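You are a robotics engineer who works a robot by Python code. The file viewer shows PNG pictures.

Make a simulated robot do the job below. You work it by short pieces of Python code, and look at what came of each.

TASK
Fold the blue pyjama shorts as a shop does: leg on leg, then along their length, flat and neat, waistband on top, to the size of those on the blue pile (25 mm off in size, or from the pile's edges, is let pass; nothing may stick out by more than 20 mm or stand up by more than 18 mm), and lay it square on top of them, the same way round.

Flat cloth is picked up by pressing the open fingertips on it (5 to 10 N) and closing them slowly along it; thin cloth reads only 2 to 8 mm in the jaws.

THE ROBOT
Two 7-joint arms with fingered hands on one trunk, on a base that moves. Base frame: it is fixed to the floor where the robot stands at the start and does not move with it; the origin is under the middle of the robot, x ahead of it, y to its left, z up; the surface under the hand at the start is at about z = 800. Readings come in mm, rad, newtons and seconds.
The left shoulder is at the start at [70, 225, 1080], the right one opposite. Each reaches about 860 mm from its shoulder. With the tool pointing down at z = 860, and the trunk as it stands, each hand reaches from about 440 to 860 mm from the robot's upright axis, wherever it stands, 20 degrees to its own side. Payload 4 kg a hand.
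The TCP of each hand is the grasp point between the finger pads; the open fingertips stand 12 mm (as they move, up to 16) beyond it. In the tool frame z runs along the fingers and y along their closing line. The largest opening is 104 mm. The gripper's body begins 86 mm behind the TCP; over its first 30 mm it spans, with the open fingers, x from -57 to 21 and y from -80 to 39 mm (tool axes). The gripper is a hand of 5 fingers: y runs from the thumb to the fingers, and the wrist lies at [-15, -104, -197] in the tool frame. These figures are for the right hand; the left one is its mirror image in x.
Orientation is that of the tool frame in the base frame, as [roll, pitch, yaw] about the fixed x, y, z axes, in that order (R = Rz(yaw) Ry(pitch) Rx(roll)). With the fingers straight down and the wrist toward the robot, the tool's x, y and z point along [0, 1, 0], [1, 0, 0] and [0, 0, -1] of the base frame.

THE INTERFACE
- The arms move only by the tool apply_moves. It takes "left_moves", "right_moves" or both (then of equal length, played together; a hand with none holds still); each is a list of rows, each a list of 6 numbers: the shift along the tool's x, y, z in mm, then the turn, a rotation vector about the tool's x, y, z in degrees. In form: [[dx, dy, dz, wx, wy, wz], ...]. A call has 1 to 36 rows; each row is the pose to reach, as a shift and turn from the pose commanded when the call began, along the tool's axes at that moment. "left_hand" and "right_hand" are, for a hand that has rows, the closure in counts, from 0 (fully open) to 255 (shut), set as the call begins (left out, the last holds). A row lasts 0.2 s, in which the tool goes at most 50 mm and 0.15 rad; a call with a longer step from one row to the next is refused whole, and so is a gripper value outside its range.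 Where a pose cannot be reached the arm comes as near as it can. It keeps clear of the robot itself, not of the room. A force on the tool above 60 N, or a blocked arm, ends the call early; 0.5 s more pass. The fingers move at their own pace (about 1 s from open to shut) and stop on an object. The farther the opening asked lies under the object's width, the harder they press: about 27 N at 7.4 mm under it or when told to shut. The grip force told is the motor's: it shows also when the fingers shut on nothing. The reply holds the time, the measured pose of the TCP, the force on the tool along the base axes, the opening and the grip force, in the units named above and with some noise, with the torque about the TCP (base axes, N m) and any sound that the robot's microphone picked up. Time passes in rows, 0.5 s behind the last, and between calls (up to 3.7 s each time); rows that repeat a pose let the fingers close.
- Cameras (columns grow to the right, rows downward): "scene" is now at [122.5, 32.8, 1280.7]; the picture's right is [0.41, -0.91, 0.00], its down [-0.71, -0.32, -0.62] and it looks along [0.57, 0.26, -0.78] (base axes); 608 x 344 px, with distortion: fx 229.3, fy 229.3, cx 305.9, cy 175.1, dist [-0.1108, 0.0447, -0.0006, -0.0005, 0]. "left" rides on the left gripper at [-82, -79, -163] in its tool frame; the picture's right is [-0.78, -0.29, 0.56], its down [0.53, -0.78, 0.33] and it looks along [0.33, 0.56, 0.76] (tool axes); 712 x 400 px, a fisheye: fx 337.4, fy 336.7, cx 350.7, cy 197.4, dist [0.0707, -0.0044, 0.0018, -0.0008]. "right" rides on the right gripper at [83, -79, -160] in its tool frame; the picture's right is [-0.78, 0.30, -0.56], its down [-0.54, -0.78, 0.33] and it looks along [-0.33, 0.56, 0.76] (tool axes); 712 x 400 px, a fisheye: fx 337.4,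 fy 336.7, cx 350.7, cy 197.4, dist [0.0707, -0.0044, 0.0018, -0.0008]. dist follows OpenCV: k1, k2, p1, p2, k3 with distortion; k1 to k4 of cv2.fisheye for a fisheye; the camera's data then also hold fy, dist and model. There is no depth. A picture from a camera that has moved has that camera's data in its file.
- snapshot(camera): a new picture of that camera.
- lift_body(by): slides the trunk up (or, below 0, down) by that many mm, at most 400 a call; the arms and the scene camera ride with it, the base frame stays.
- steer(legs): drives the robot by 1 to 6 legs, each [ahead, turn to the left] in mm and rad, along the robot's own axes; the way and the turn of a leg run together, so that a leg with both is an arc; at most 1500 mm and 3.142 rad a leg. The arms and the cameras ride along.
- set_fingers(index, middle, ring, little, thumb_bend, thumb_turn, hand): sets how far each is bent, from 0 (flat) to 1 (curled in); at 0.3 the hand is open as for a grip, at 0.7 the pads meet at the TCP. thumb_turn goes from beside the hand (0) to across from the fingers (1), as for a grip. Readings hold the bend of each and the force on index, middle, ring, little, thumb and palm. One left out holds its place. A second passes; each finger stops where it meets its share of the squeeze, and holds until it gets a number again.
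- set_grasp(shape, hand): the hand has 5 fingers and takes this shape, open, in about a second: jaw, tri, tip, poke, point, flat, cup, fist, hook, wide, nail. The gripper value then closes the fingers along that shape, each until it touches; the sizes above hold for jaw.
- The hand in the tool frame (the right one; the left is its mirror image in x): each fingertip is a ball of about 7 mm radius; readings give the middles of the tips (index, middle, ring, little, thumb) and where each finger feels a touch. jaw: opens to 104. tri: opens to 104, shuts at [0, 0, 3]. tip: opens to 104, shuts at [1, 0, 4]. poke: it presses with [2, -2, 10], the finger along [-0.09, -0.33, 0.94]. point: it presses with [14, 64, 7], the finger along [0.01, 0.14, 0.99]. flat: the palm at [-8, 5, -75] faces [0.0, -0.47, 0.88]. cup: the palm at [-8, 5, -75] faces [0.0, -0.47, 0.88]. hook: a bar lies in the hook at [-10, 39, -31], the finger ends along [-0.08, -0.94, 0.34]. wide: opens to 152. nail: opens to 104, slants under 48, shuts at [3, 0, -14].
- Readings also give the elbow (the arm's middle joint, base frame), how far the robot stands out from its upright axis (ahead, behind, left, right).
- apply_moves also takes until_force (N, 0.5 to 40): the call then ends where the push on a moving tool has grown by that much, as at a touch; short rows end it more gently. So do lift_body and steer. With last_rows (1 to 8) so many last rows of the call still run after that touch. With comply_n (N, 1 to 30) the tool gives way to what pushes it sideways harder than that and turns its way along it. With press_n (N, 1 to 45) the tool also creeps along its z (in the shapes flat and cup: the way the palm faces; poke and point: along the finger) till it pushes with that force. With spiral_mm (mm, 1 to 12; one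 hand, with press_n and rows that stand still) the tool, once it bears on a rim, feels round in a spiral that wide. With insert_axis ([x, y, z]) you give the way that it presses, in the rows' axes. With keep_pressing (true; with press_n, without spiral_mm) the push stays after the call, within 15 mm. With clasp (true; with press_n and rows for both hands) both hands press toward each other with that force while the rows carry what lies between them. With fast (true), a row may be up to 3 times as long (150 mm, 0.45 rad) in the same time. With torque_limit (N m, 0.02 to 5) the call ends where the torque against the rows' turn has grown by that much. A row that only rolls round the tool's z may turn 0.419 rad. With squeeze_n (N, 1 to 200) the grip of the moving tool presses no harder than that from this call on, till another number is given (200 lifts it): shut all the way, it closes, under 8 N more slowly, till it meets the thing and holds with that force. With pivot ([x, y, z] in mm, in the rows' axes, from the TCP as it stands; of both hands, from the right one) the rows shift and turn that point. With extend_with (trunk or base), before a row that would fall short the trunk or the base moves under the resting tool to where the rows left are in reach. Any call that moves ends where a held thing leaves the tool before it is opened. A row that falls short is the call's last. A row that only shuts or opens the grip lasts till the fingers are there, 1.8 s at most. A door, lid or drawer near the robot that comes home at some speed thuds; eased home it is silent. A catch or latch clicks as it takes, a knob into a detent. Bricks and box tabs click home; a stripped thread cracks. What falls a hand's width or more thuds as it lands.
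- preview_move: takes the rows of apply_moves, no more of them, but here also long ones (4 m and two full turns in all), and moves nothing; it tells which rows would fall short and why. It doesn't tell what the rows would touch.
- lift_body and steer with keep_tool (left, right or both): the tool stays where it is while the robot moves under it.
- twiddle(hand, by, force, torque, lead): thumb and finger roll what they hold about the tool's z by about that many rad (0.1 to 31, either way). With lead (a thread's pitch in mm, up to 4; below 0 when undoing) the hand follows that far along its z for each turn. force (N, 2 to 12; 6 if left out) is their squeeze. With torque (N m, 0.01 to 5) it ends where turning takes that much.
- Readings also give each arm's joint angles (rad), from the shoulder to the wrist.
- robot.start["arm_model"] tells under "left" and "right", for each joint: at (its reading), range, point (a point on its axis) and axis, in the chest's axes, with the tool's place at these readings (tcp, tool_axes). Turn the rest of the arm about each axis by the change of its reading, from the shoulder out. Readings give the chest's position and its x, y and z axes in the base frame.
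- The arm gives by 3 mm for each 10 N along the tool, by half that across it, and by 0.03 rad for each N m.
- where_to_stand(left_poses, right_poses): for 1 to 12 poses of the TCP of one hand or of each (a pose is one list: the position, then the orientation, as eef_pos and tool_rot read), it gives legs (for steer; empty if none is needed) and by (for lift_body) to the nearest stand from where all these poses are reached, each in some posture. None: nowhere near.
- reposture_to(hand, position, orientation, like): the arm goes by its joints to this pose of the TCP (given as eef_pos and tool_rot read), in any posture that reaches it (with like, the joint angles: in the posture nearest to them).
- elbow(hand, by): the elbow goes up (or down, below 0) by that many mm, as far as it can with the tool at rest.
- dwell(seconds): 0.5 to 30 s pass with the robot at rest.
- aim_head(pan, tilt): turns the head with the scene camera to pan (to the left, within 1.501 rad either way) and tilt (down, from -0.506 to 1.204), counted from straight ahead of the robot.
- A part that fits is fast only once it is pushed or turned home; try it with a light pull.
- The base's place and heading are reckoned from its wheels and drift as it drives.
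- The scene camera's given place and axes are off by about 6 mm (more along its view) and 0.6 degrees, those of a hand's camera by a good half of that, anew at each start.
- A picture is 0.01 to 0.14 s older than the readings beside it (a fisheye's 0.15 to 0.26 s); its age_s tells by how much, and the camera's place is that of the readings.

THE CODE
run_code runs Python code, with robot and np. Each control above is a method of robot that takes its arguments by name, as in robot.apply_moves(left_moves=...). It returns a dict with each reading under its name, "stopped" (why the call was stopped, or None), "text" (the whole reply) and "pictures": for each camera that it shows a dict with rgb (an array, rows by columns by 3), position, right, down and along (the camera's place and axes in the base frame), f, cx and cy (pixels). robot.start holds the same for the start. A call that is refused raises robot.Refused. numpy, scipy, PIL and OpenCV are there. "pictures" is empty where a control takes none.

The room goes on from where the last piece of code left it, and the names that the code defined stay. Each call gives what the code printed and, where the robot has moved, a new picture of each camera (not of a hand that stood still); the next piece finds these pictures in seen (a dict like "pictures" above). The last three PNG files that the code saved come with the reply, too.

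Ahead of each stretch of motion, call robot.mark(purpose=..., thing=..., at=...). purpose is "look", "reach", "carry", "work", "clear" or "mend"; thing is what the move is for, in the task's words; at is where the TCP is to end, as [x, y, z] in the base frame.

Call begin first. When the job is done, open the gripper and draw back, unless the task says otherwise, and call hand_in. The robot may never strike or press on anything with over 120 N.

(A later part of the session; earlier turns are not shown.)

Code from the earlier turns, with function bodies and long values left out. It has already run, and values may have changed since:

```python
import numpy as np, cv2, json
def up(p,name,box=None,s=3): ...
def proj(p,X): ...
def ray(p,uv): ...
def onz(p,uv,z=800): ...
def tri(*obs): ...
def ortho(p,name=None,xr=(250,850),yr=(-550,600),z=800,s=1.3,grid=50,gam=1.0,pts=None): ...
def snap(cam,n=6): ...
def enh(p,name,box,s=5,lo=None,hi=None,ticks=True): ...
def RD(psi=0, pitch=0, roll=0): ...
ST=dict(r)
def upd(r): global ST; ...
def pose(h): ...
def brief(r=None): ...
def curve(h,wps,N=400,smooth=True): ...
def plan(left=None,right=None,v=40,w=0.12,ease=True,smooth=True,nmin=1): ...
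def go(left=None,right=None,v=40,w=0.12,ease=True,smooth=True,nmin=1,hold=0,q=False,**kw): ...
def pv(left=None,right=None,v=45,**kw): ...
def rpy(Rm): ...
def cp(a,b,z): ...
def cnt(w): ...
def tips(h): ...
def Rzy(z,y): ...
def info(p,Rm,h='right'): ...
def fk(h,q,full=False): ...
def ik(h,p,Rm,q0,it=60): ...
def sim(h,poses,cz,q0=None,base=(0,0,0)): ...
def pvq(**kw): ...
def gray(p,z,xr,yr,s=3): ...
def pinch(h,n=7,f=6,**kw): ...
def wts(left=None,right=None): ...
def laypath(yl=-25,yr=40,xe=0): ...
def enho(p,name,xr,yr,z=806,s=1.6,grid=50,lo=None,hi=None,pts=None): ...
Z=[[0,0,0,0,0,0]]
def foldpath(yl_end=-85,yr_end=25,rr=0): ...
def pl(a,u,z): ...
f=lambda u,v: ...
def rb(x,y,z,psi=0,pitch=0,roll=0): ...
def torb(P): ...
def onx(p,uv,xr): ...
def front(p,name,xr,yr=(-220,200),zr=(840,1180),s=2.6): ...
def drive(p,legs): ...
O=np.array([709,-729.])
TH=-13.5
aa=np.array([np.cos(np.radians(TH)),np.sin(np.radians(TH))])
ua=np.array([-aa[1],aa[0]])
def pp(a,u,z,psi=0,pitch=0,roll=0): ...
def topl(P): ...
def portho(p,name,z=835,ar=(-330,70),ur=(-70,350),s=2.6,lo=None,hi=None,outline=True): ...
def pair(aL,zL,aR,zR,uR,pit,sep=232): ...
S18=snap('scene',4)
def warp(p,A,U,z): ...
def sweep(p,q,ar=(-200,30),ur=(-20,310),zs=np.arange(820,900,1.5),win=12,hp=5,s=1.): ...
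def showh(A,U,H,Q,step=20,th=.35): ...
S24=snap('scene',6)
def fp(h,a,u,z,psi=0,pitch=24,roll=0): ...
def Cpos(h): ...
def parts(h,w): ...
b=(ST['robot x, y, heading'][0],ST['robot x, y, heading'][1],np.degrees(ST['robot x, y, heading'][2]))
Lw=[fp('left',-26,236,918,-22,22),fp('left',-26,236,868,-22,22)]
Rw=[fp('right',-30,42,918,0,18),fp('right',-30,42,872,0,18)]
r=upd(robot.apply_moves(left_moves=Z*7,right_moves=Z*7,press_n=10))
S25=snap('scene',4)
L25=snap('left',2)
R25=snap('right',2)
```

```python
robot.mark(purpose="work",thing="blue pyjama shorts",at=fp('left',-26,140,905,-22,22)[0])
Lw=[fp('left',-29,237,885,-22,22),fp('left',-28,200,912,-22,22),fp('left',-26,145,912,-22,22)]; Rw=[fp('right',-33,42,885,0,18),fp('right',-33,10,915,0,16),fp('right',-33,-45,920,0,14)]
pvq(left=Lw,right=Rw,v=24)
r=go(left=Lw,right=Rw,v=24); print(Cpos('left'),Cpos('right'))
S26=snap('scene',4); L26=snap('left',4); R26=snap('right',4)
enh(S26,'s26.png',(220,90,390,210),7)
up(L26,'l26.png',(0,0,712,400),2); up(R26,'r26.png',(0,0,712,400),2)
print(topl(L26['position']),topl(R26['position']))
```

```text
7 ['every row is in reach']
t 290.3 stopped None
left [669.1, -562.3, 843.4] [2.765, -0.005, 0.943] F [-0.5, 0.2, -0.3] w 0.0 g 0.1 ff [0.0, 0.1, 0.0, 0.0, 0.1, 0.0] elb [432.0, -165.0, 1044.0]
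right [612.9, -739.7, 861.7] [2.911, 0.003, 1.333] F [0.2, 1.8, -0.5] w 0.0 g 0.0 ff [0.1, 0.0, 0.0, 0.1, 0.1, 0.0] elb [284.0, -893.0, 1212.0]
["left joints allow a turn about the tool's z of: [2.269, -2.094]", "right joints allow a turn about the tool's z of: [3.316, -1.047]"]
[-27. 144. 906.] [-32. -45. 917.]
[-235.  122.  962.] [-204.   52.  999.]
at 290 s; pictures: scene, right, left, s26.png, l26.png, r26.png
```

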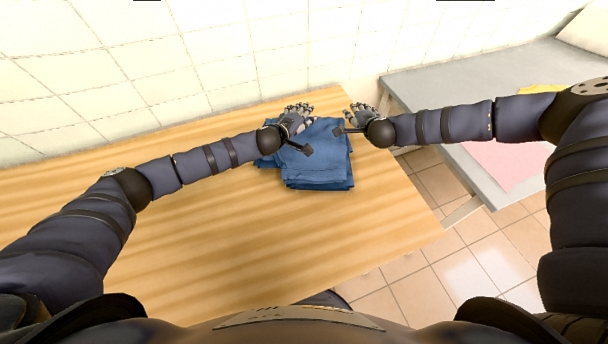

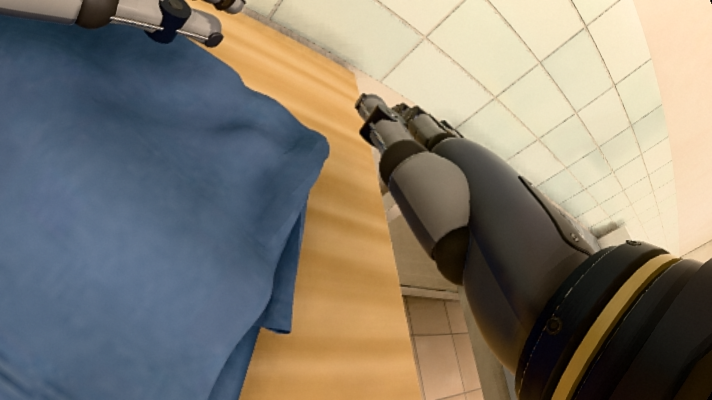

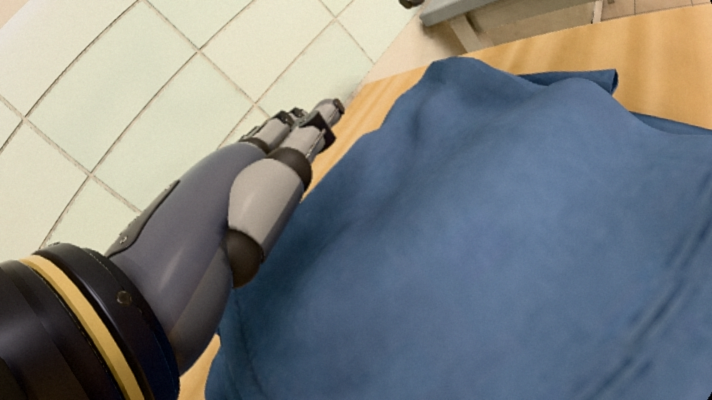

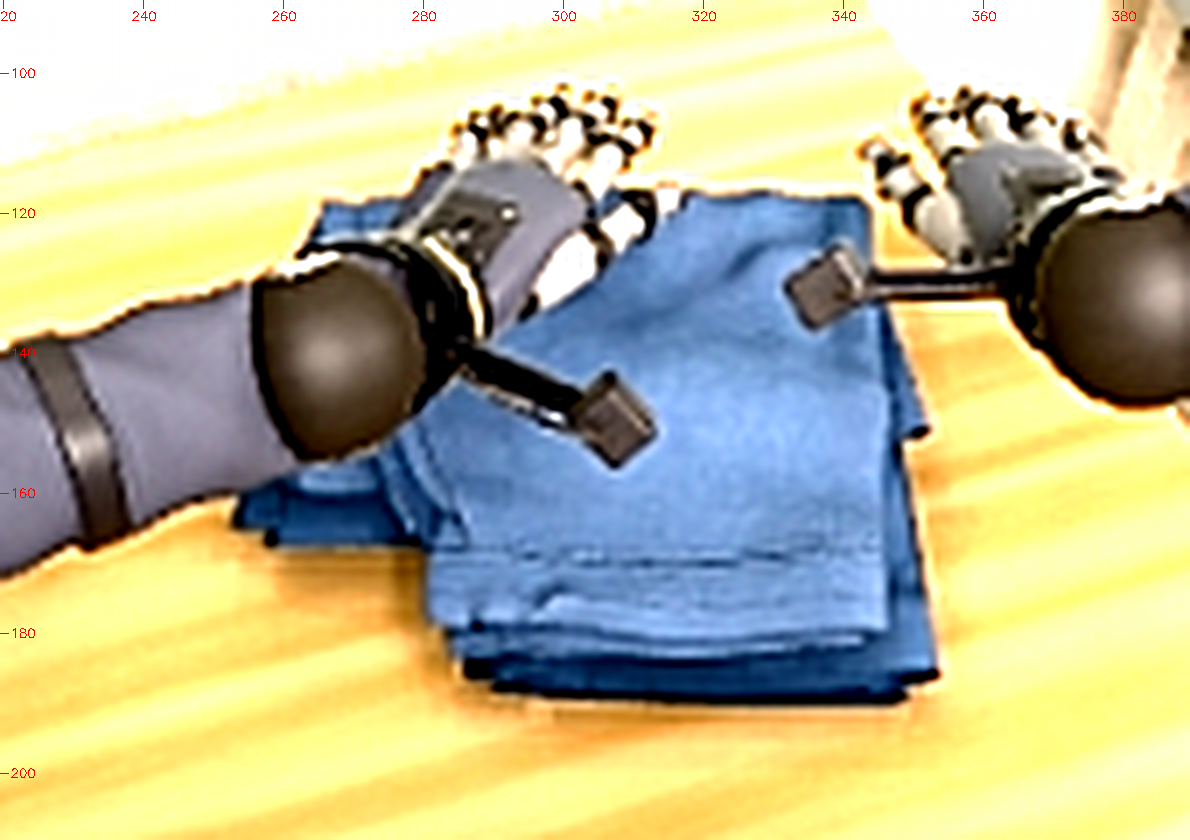

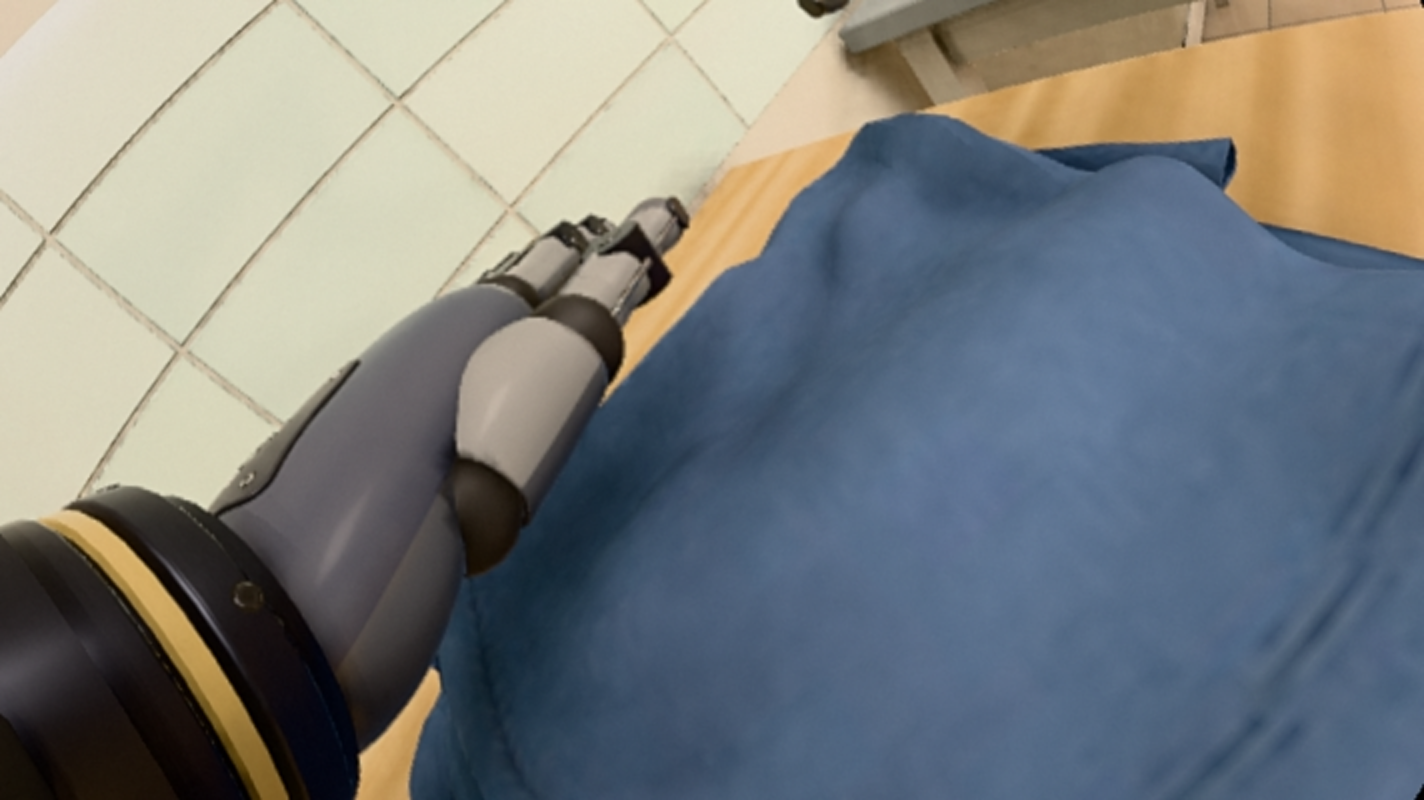

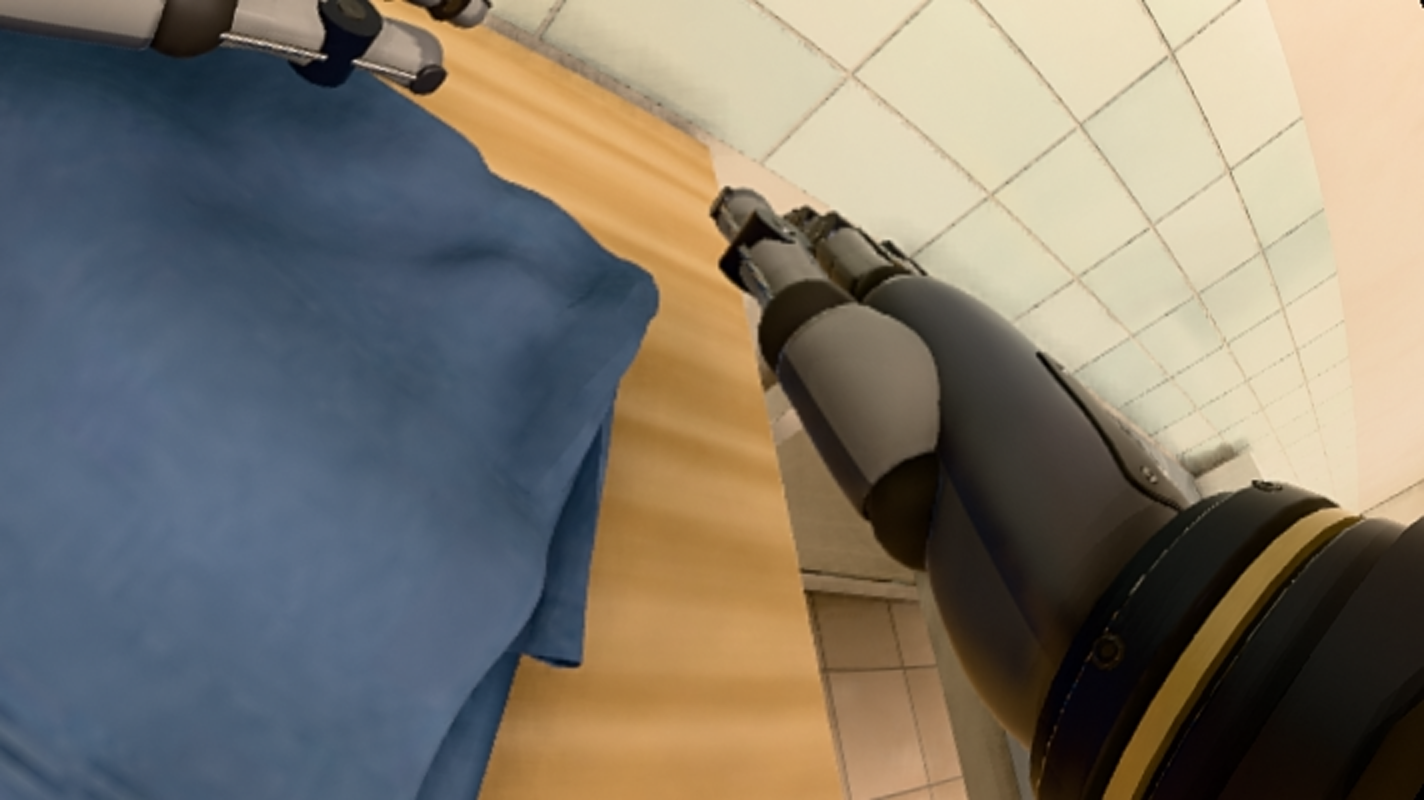

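```python
robot.mark(purpose="work",thing="blue pyjama shorts",at=fp('left',-26,135,853,-22,22)[0])
r=go(left=[fp('left',-26,135,864,-22,22)],v=20,q=True)
r=upd(robot.apply_moves(left_moves=Z*6,press_n=12)); brief(r); print(Cpos('left'),topl(tips('left')))
S27=snap('scene',3); L27=snap('left',3); R27=snap('right',3)
r=go(left=[fp('left',-28,136,890,-22,22),fp('left',-70,190,925,-22,20),fp('left',-140,250,925,-20,18)],v=26)
S28=snap('scene',5); L28=snap('left',5); R28=snap('right',5)
enh(S28,'s28.png',(220,90,390,210),7)
up(L28,'l28.png',(0,0,712,400),2); up(R28,'r28.png',(0,0,712,400),2)
print(topl(L28['position']),topl(R28['position']))
```

```text
t 293.8 stopped None
left [666.7, -571.4, 787.3] [2.749, 0.005, 0.951] F [-0.2, 0.8, 5.9] w 95.9 g 0.0 ff [0.1, 0.0, 0.0, 0.0, 0.1, 0.0] elb [411.0, -186.0, 1010.0]
right [612.5, -739.8, 861.8] [2.909, 0.003, 1.331] F [0.4, 1.9, -1.4] w 0.0 g 0.1 ff [0.1, 0.0, 0.0, 0.1, 0.1, 0.1] elb [284.0, -892.0, 1212.0]
["left joints allow a turn about the tool's z of: [1.92, -1.745]"]
[-28. 136. 851.] [[ -8. 103. 847.]
 [ 12. 120. 848.]
 [ 10. 143. 847.]
 [ -5. 173. 851.]
 [-61.  92. 853.]]
t 296.4 stopped None
left [579.1, -433.3, 863.2] [2.834, -0.002, 0.985] F [0.5, 0.2, 0.4] w 0.0 g 0.0 ff [0.1, 0.1, 0.0, 0.0, 0.0, 0.0] elb [382.0, -34.0, 1065.0]
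right [612.9, -740.1, 861.5] [2.909, 0.002, 1.331] F [0.4, 2.7, -0.8] w 0.0 g 0.1 ff [0.0, 0.0, 0.0, 0.1, 0.1, 0.0] elb [284.0, -893.0, 1212.0]
["left joints allow a turn about the tool's z of: [0.873, -1.745]"]
[-343.  218.  991.] [-204.   52.  999.]
at 296 s; pictures: scene, left, s28.png, l28.png, r28.png
```

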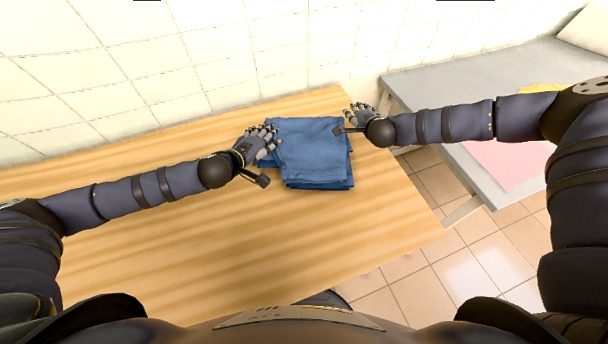

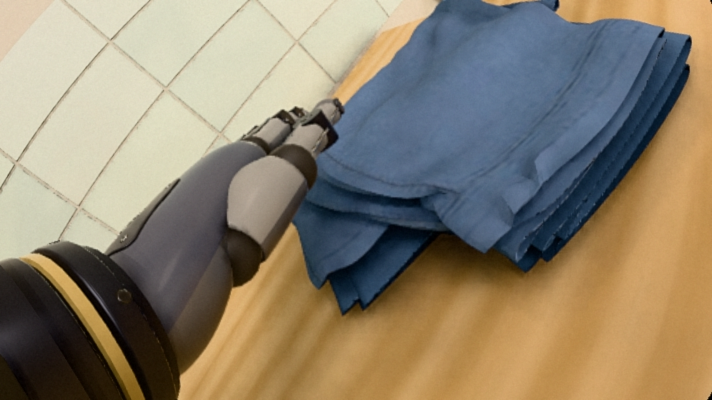

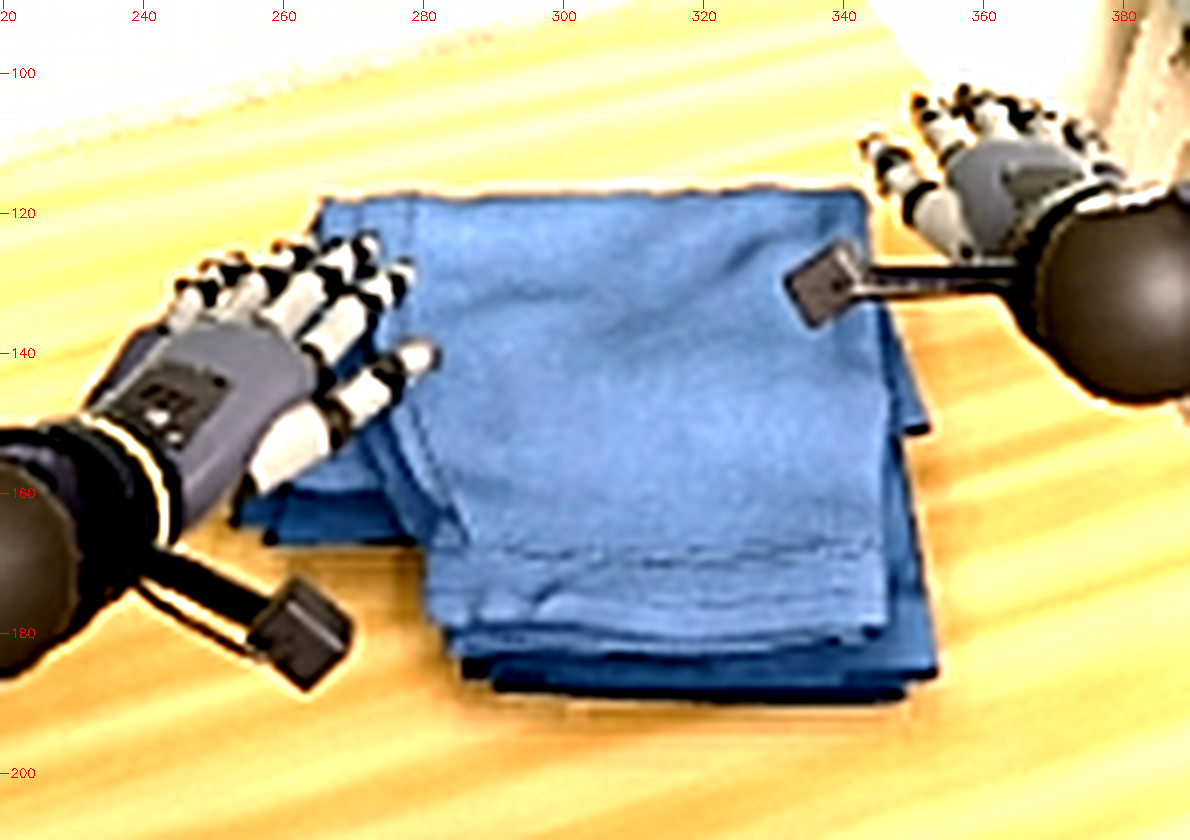

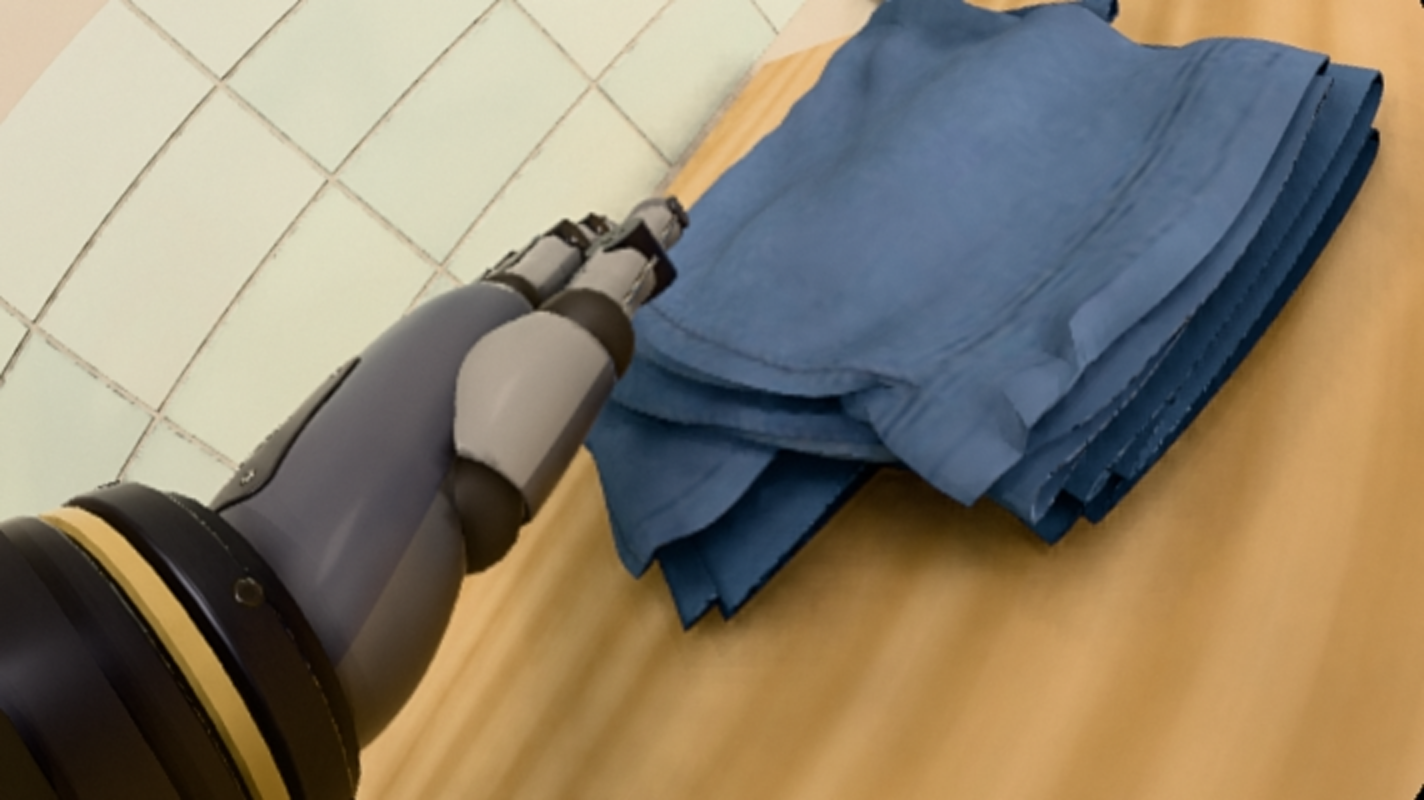

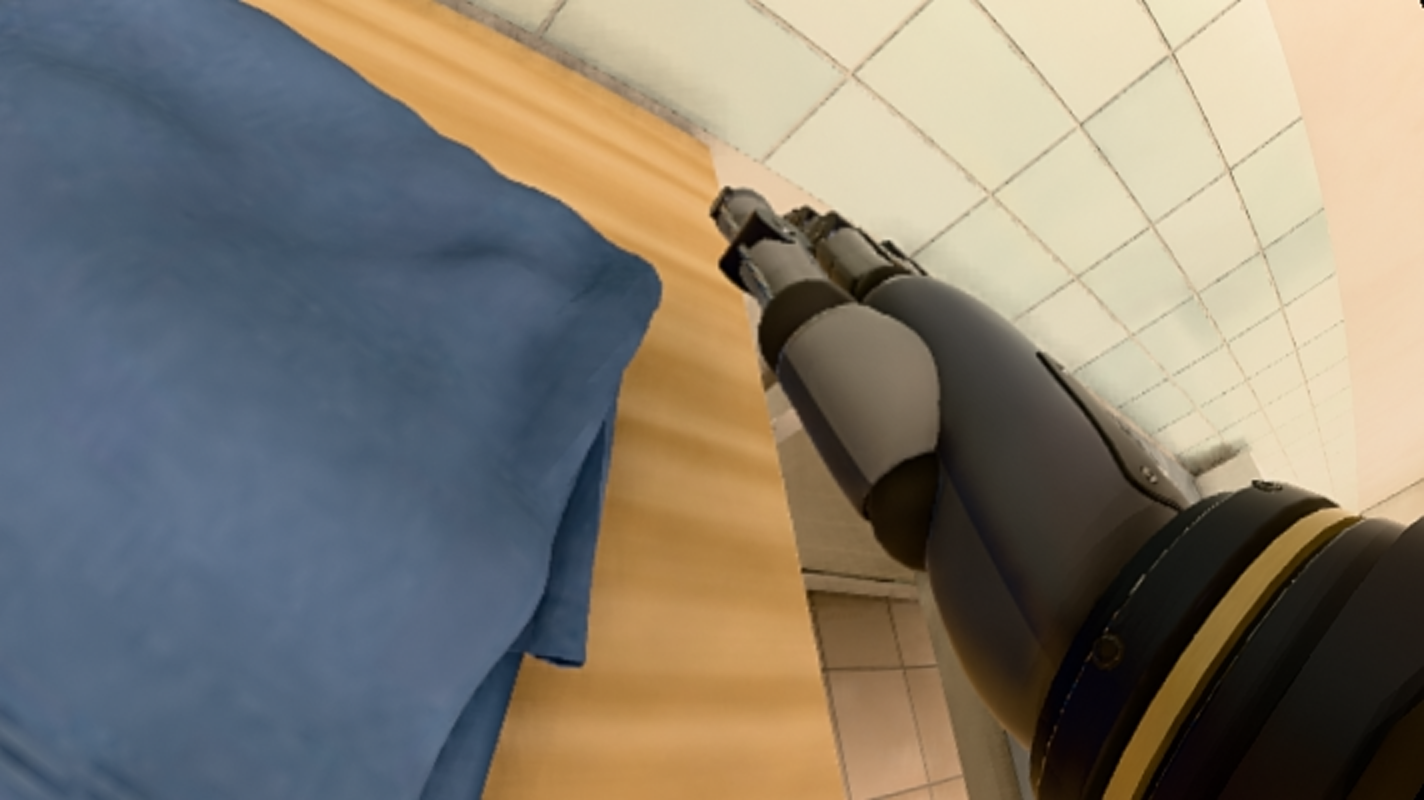

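```python
def T(nm,*obs):
    P,e=tri(*obs); print(nm,topl(P),e)
enh(L28,'l28.png',(400,0,712,290),4)
enh(S28,'s28.png',(270,140,360,200),13)
T('waist R',(L28,(664,28)),(S28,(346.3,179.5)))
T('pile near R',(L28,(690,36)),(S28,(353.3,185)))
T('bump',(L28,(536,160)),(S28,(298,174)))
T('waist L',(L28,(486,252)),(S28,(281,178.5)))
T('hump R',(L26,(578,79)),(R28,(272,298)),(S28,(346.5,148)))
T('hem R',(L26,(615,70)),(R28,(292,331)),(S28,(352,151)))
T('hem L',(L28,(319,289)),(S24,(253.3,157)))
T('pile hem',(L28,(361,309)),(S28,(258.5,166.5)))
T('fold R corner',(L26,(440,59)),(R26,(328,143)),(S26,(342.5,118.5)))
```

```text
waist R [-254.   16.  847.] [1.7, 1.7]
pile near R [-262.   -7.  828.] [1.1, 1.1]
bump [-252.  156.  871.] [0.7, 0.7]
waist L [-266.  203.  873.] [0.2, 0.2]
hump R [-133.    2.  850.] [2.9, 3.9, 6.6]
hem R [-142.  -16.  844.] [2.1, 4.4, 5.4]
hem L [-154.  301.  826.] [1.8, 1.8]
pile hem [-172.  289.  796.] [0.1, 0.1]
fold R corner [-23.   7. 868.] [3.0, 3.7, 1.0]
at 296 s; pictures: l28.png, s28.png
```

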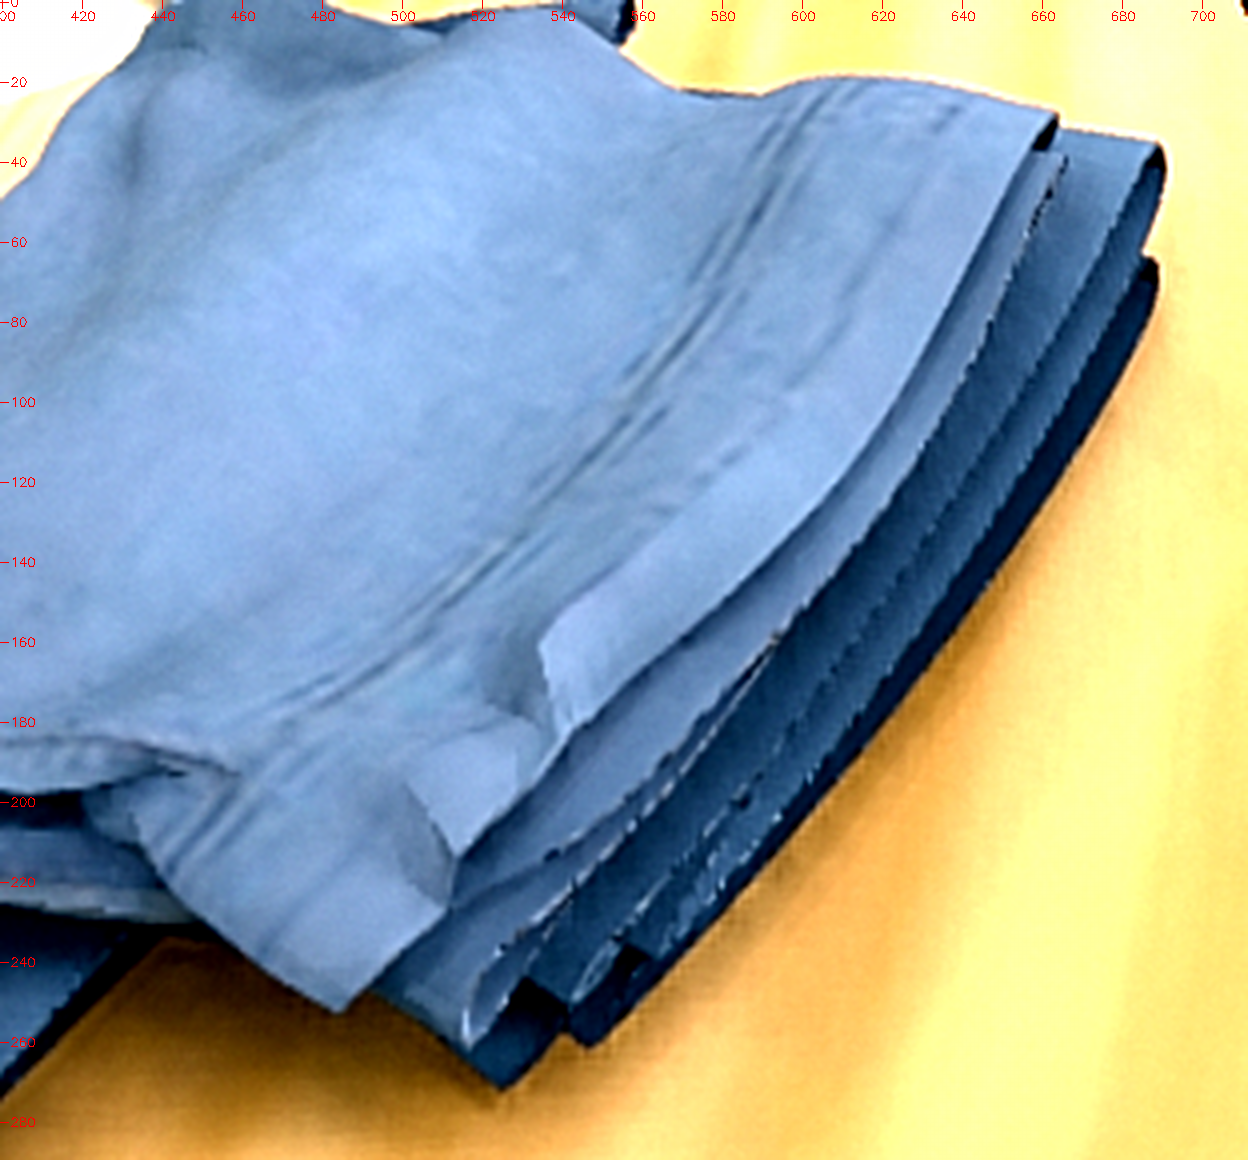

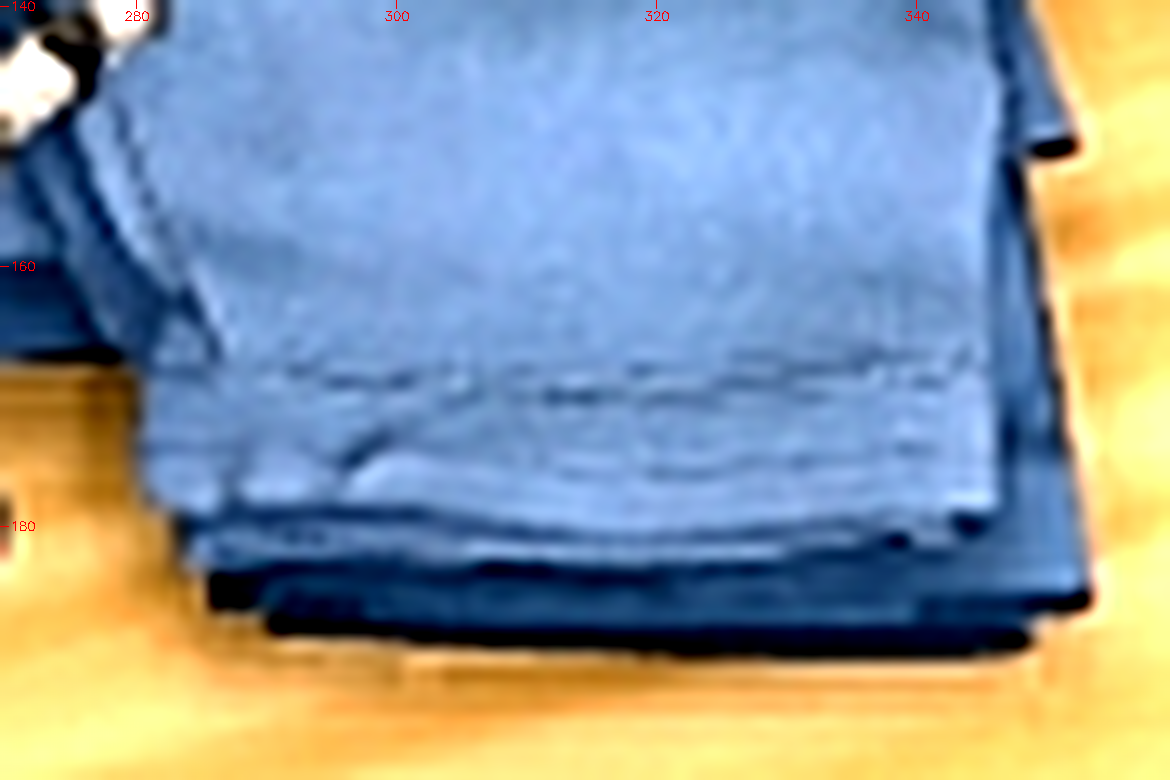

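```python
def rayp(p,uv):
    o=np.array(p['position'],float); d=ray(p,uv)[0]
    return np.r_[(o[:2]-O)@aa,(o[:2]-O)@ua,o[2]],np.r_[d[:2]@aa,d[:2]@ua,d[2]]
def cut(p,uv,ax,val):
    o,d=rayp(p,uv); return (o+d*(val-o[ax])/d[ax]).round(0)
def mask(p):
    im=p['rgb'].astype(int); return (im[...,2]>im[...,0]+14)&(im[...,1]>im[...,0]+6)
def topsil(p,us,v0=0):
    m=cv2.morphologyEx(mask(p).astype(np.uint8),cv2.MORPH_OPEN,np.ones((3,3),np.uint8)); out=[]
    for u in us:
        k=np.nonzero(m[v0:,u])[0]
        if len(k): out.append((u,v0+k[0]-0.5))
    return out
print('L26 right edge at u=8:',[cut(L26,uv,1,8).tolist() for uv in [(440,58),(460,57),(480,62),(500,70),(520,76),(545,85),(560,80),(578,78),(600,87),(630,112),(680,134),(708,135)]])
print('L28 right edge at u=14:',[cut(L28,uv,1,14).tolist() for uv in [(500,5),(540,2),(568,22),(590,22),(610,18),(635,20),(663,28)]],'pile',cut(L28,(689,35),1,-7),cut(L28,(668,32),1,-7))
sl=topsil(R28,range(130,330,14))
for av in (-5,-15): print('R28 fold a=',av,[cut(R28,uv,0,av)[1:].tolist() for uv in sl])
sl=topsil(S28,range(266,344,5),100)
for av in (-5,-15): print('S28 fold a=',av,[cut(S28,uv,0,av)[1:].tolist() for uv in sl])
print('pile far edge in S18',[cut(S18,uv,0,0)[1:].tolist() for uv in topsil(S18,range(275,330,15),110)])
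T('notch',(L25,(567,222)),(L28,(447,193)))
T('pile hem out',(L28,(343,314)),(S28,(253.3,164)))
T('hem L',(L25,(243,399)),(L28,(319,289)))
```

```text
L26 right edge at u=8: [[-30.0, 8.0, 869.0], [-53.0, 8.0, 870.0], [-70.0, 8.0, 866.0], [-84.0, 8.0, 860.0], [-98.0, 8.0, 857.0], [-114.0, 8.0, 852.0], [-126.0, 8.0, 857.0], [-138.0, 8.0, 860.0], [-149.0, 8.0, 856.0], [-162.0, 8.0, 844.0], [-186.0, 8.0, 838.0], [-199.0, 8.0, 842.0]]
L28 right edge at u=14: [[-106.0, 14.0, 858.0], [-152.0, 14.0, 860.0], [-173.0, 14.0, 842.0], [-193.0, 14.0, 844.0], [-212.0, 14.0, 849.0], [-231.0, 14.0, 849.0], [-251.0, 14.0, 846.0]] pile [-260.   -7.  829.] [-245.   -7.  828.]
R28 fold a= -5 [[178.0, 859.0], [165.0, 859.0], [151.0, 859.0], [139.0, 859.0], [126.0, 859.0], [115.0, 860.0], [102.0, 858.0], [90.0, 859.0], [78.0, 860.0], [66.0, 859.0], [56.0, 863.0], [45.0, 864.0], [32.0, 863.0], [20.0, 863.0], [8.0, 864.0]]
R28 fold a= -15 [[171.0, 866.0], [159.0, 866.0], [146.0, 866.0], [134.0, 866.0], [123.0, 866.0], [111.0, 867.0], [99.0, 866.0], [88.0, 866.0], [77.0, 867.0], [66.0, 866.0], [56.0, 870.0], [45.0, 871.0], [33.0, 870.0], [21.0, 870.0], [10.0, 871.0]]
S28 fold a= -5 [[271.0, 846.0], [253.0, 850.0], [235.0, 855.0], [218.0, 854.0], [201.0, 849.0], [183.0, 854.0], [165.0, 853.0], [148.0, 853.0], [131.0, 853.0], [113.0, 853.0], [96.0, 853.0], [78.0, 852.0], [61.0, 857.0], [44.0, 857.0], [26.0, 852.0], [8.0, 852.0]]
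S28 fold a= -15 [[269.0, 855.0], [251.0, 860.0], [233.0, 864.0], [216.0, 864.0], [200.0, 859.0], [182.0, 863.0], [165.0, 863.0], [148.0, 863.0], [131.0, 862.0], [114.0, 862.0], [96.0, 862.0], [79.0, 862.0], [62.0, 866.0], [45.0, 866.0], [28.0, 862.0], [10.0, 862.0]]
pile far edge in S18 [[242.0, 831.0], [188.0, 830.0], [134.0, 830.0], [80.0, 829.0]]
notch [-204.  188.  850.] [0.4, 0.4]
pile hem out [-153.  309.  786.] [1.0, 1.0]
hem L [-151.  300.  826.] [1.5, 1.5]
at 296 s; pictures: none, as the robot has not moved
```

```python
Lw=[fp('left',-200,170,925,-45,24),fp('left',-228,112,905,-68,27),fp('left',-228,110,858,-68,27)]
parts('left',Lw[-1]); pvq(left=Lw,v=26)
p,Rm=np.array(Lw[-1][0]),Lw[-1][1]; print('palm',topl(p+Rm@[8,5,-75]))
_=sim('left',Lw,ST['chest position'][2],None,b)
pvq(left=Lw+[fp('left',-236,100,846,-68,27),fp('left',-200,100,900,-68,27),fp('left',-125,85,900,-68,27),fp('left',-125,85,850,-68,27)],v=26)
```

```text
left cam [-386.  249.  899.] wrist [-310.  321.  919.] tips [[-239.0, 73.0, 856.0], [-213.0, 71.0, 856.0], [-197.0, 88.0, 856.0], [-185.0, 120.0, 857.0], [-282.0, 105.0, 857.0]]
10 ['every row is in reach']
palm [-259.  177.  860.]
left [ 519. -483.  860.] err 0 0.0 [ 0.81  0.88 -1.44  2.03  0.12 -0.49  0.96]
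left [ 495. -525.  838.] err 0 0.0 [ 1.11  0.76 -1.81  1.81  0.35 -0.03  0.74]
left [ 495. -527.  791.] err 0 0.0 [ 0.98  0.71 -1.75  1.68  0.29  0.03  0.7 ]
18 ['every row is in reach']
at 296 s; pictures: scene
```

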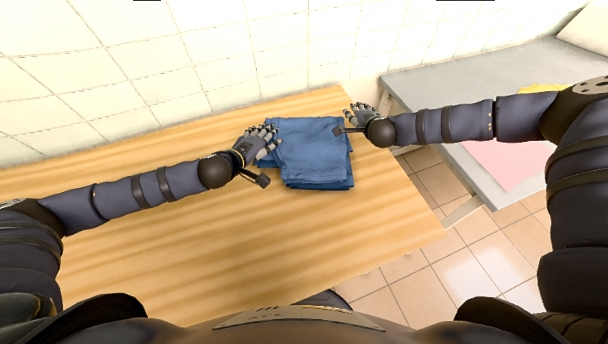

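```python
Lw=[fp('left',-195,175,925,-48,24),fp('left',-222,112,900,-78,29),fp('left',-222,110,856,-78,29)]
t=robot.preview_move(**plan(left=Lw,v=26))['text']; assert 'every row is in reach' in t,t
robot.mark(purpose="work",thing="blue pyjama shorts",at=Lw[-1][0])
r=go(left=Lw,v=26,q=True)
r=upd(robot.apply_moves(left_moves=Z*5,press_n=9)); brief(r); c=Cpos('left'); print(c,topl(tips('left')))
p,Rm=pose('left'); d=Rm.T@np.r_[-8*aa-11*ua,0]
r=upd(robot.apply_moves(left_moves=[list(d*k/3)+[0,0,0] for k in (1,2,3)],press_n=7)); brief(r); print(Cpos('left'))
c=Cpos('left')
r=go(left=[fp('left',c[0],c[1],880,-78,29),fp('left',-190,95,905,-76,28),fp('left',-130,90,903,-74,27)],v=24,q=True); print(Cpos('left'))
S29=snap('scene',5); L29=snap('left',5); R29=snap('right',5)
enh(S29,'s29.png',(220,90,390,210),7)
up(L29,'l29.png',(0,0,712,400),2); up(R29,'r29.png',(0,0,712,400),2)
```

```text
t 300.8 stopped None
left [508.5, -528.9, 774.0] [2.63, -0.001, -0.024] F [-0.9, 0.8, 7.1] w 0.0 g 0.0 ff [0.0, 0.0, 0.1, 0.0, 0.0, 0.1] elb [446.0, -118.0, 1094.0]
right [612.5, -739.9, 861.8] [2.909, 0.003, 1.331] F [0.7, 1.9, 0.0] w 0.0 g 0.1 ff [0.0, 0.1, 0.1, 0.0, 0.1, 0.0] elb [284.0, -893.0, 1212.0]
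["left joints allow a turn about the tool's z of: [4.538, -2.269]"]
[-221.  110.  843.] [[-238.   75.  844.]
 [-215.   68.  845.]
 [-194.   83.  843.]
 [-178.  112.  844.]
 [-276.  114.  841.]]
t 301.9 stopped None
left [500.1, -536.2, 774.6] [2.623, 0.005, -0.017] F [2.1, 2.6, 6.0] w 0.0 g 0.1 ff [0.1, 0.0, 0.0, 0.1, 0.0, 0.0] elb [444.0, -118.0, 1088.0]
right [612.8, -739.4, 861.8] [2.909, 0.003, 1.333] F [0.8, 2.3, 0.7] w 0.0 g 0.1 ff [0.1, 0.1, 0.0, 0.1, 0.1, 0.2] elb [284.0, -893.0, 1212.0]
["left joints allow a turn about the tool's z of: [4.538, -2.269]"]
[-227.  101.  844.]
[-133.   86.  898.]
at 304 s; pictures: scene, left, s29.png, l29.png, r29.png
```

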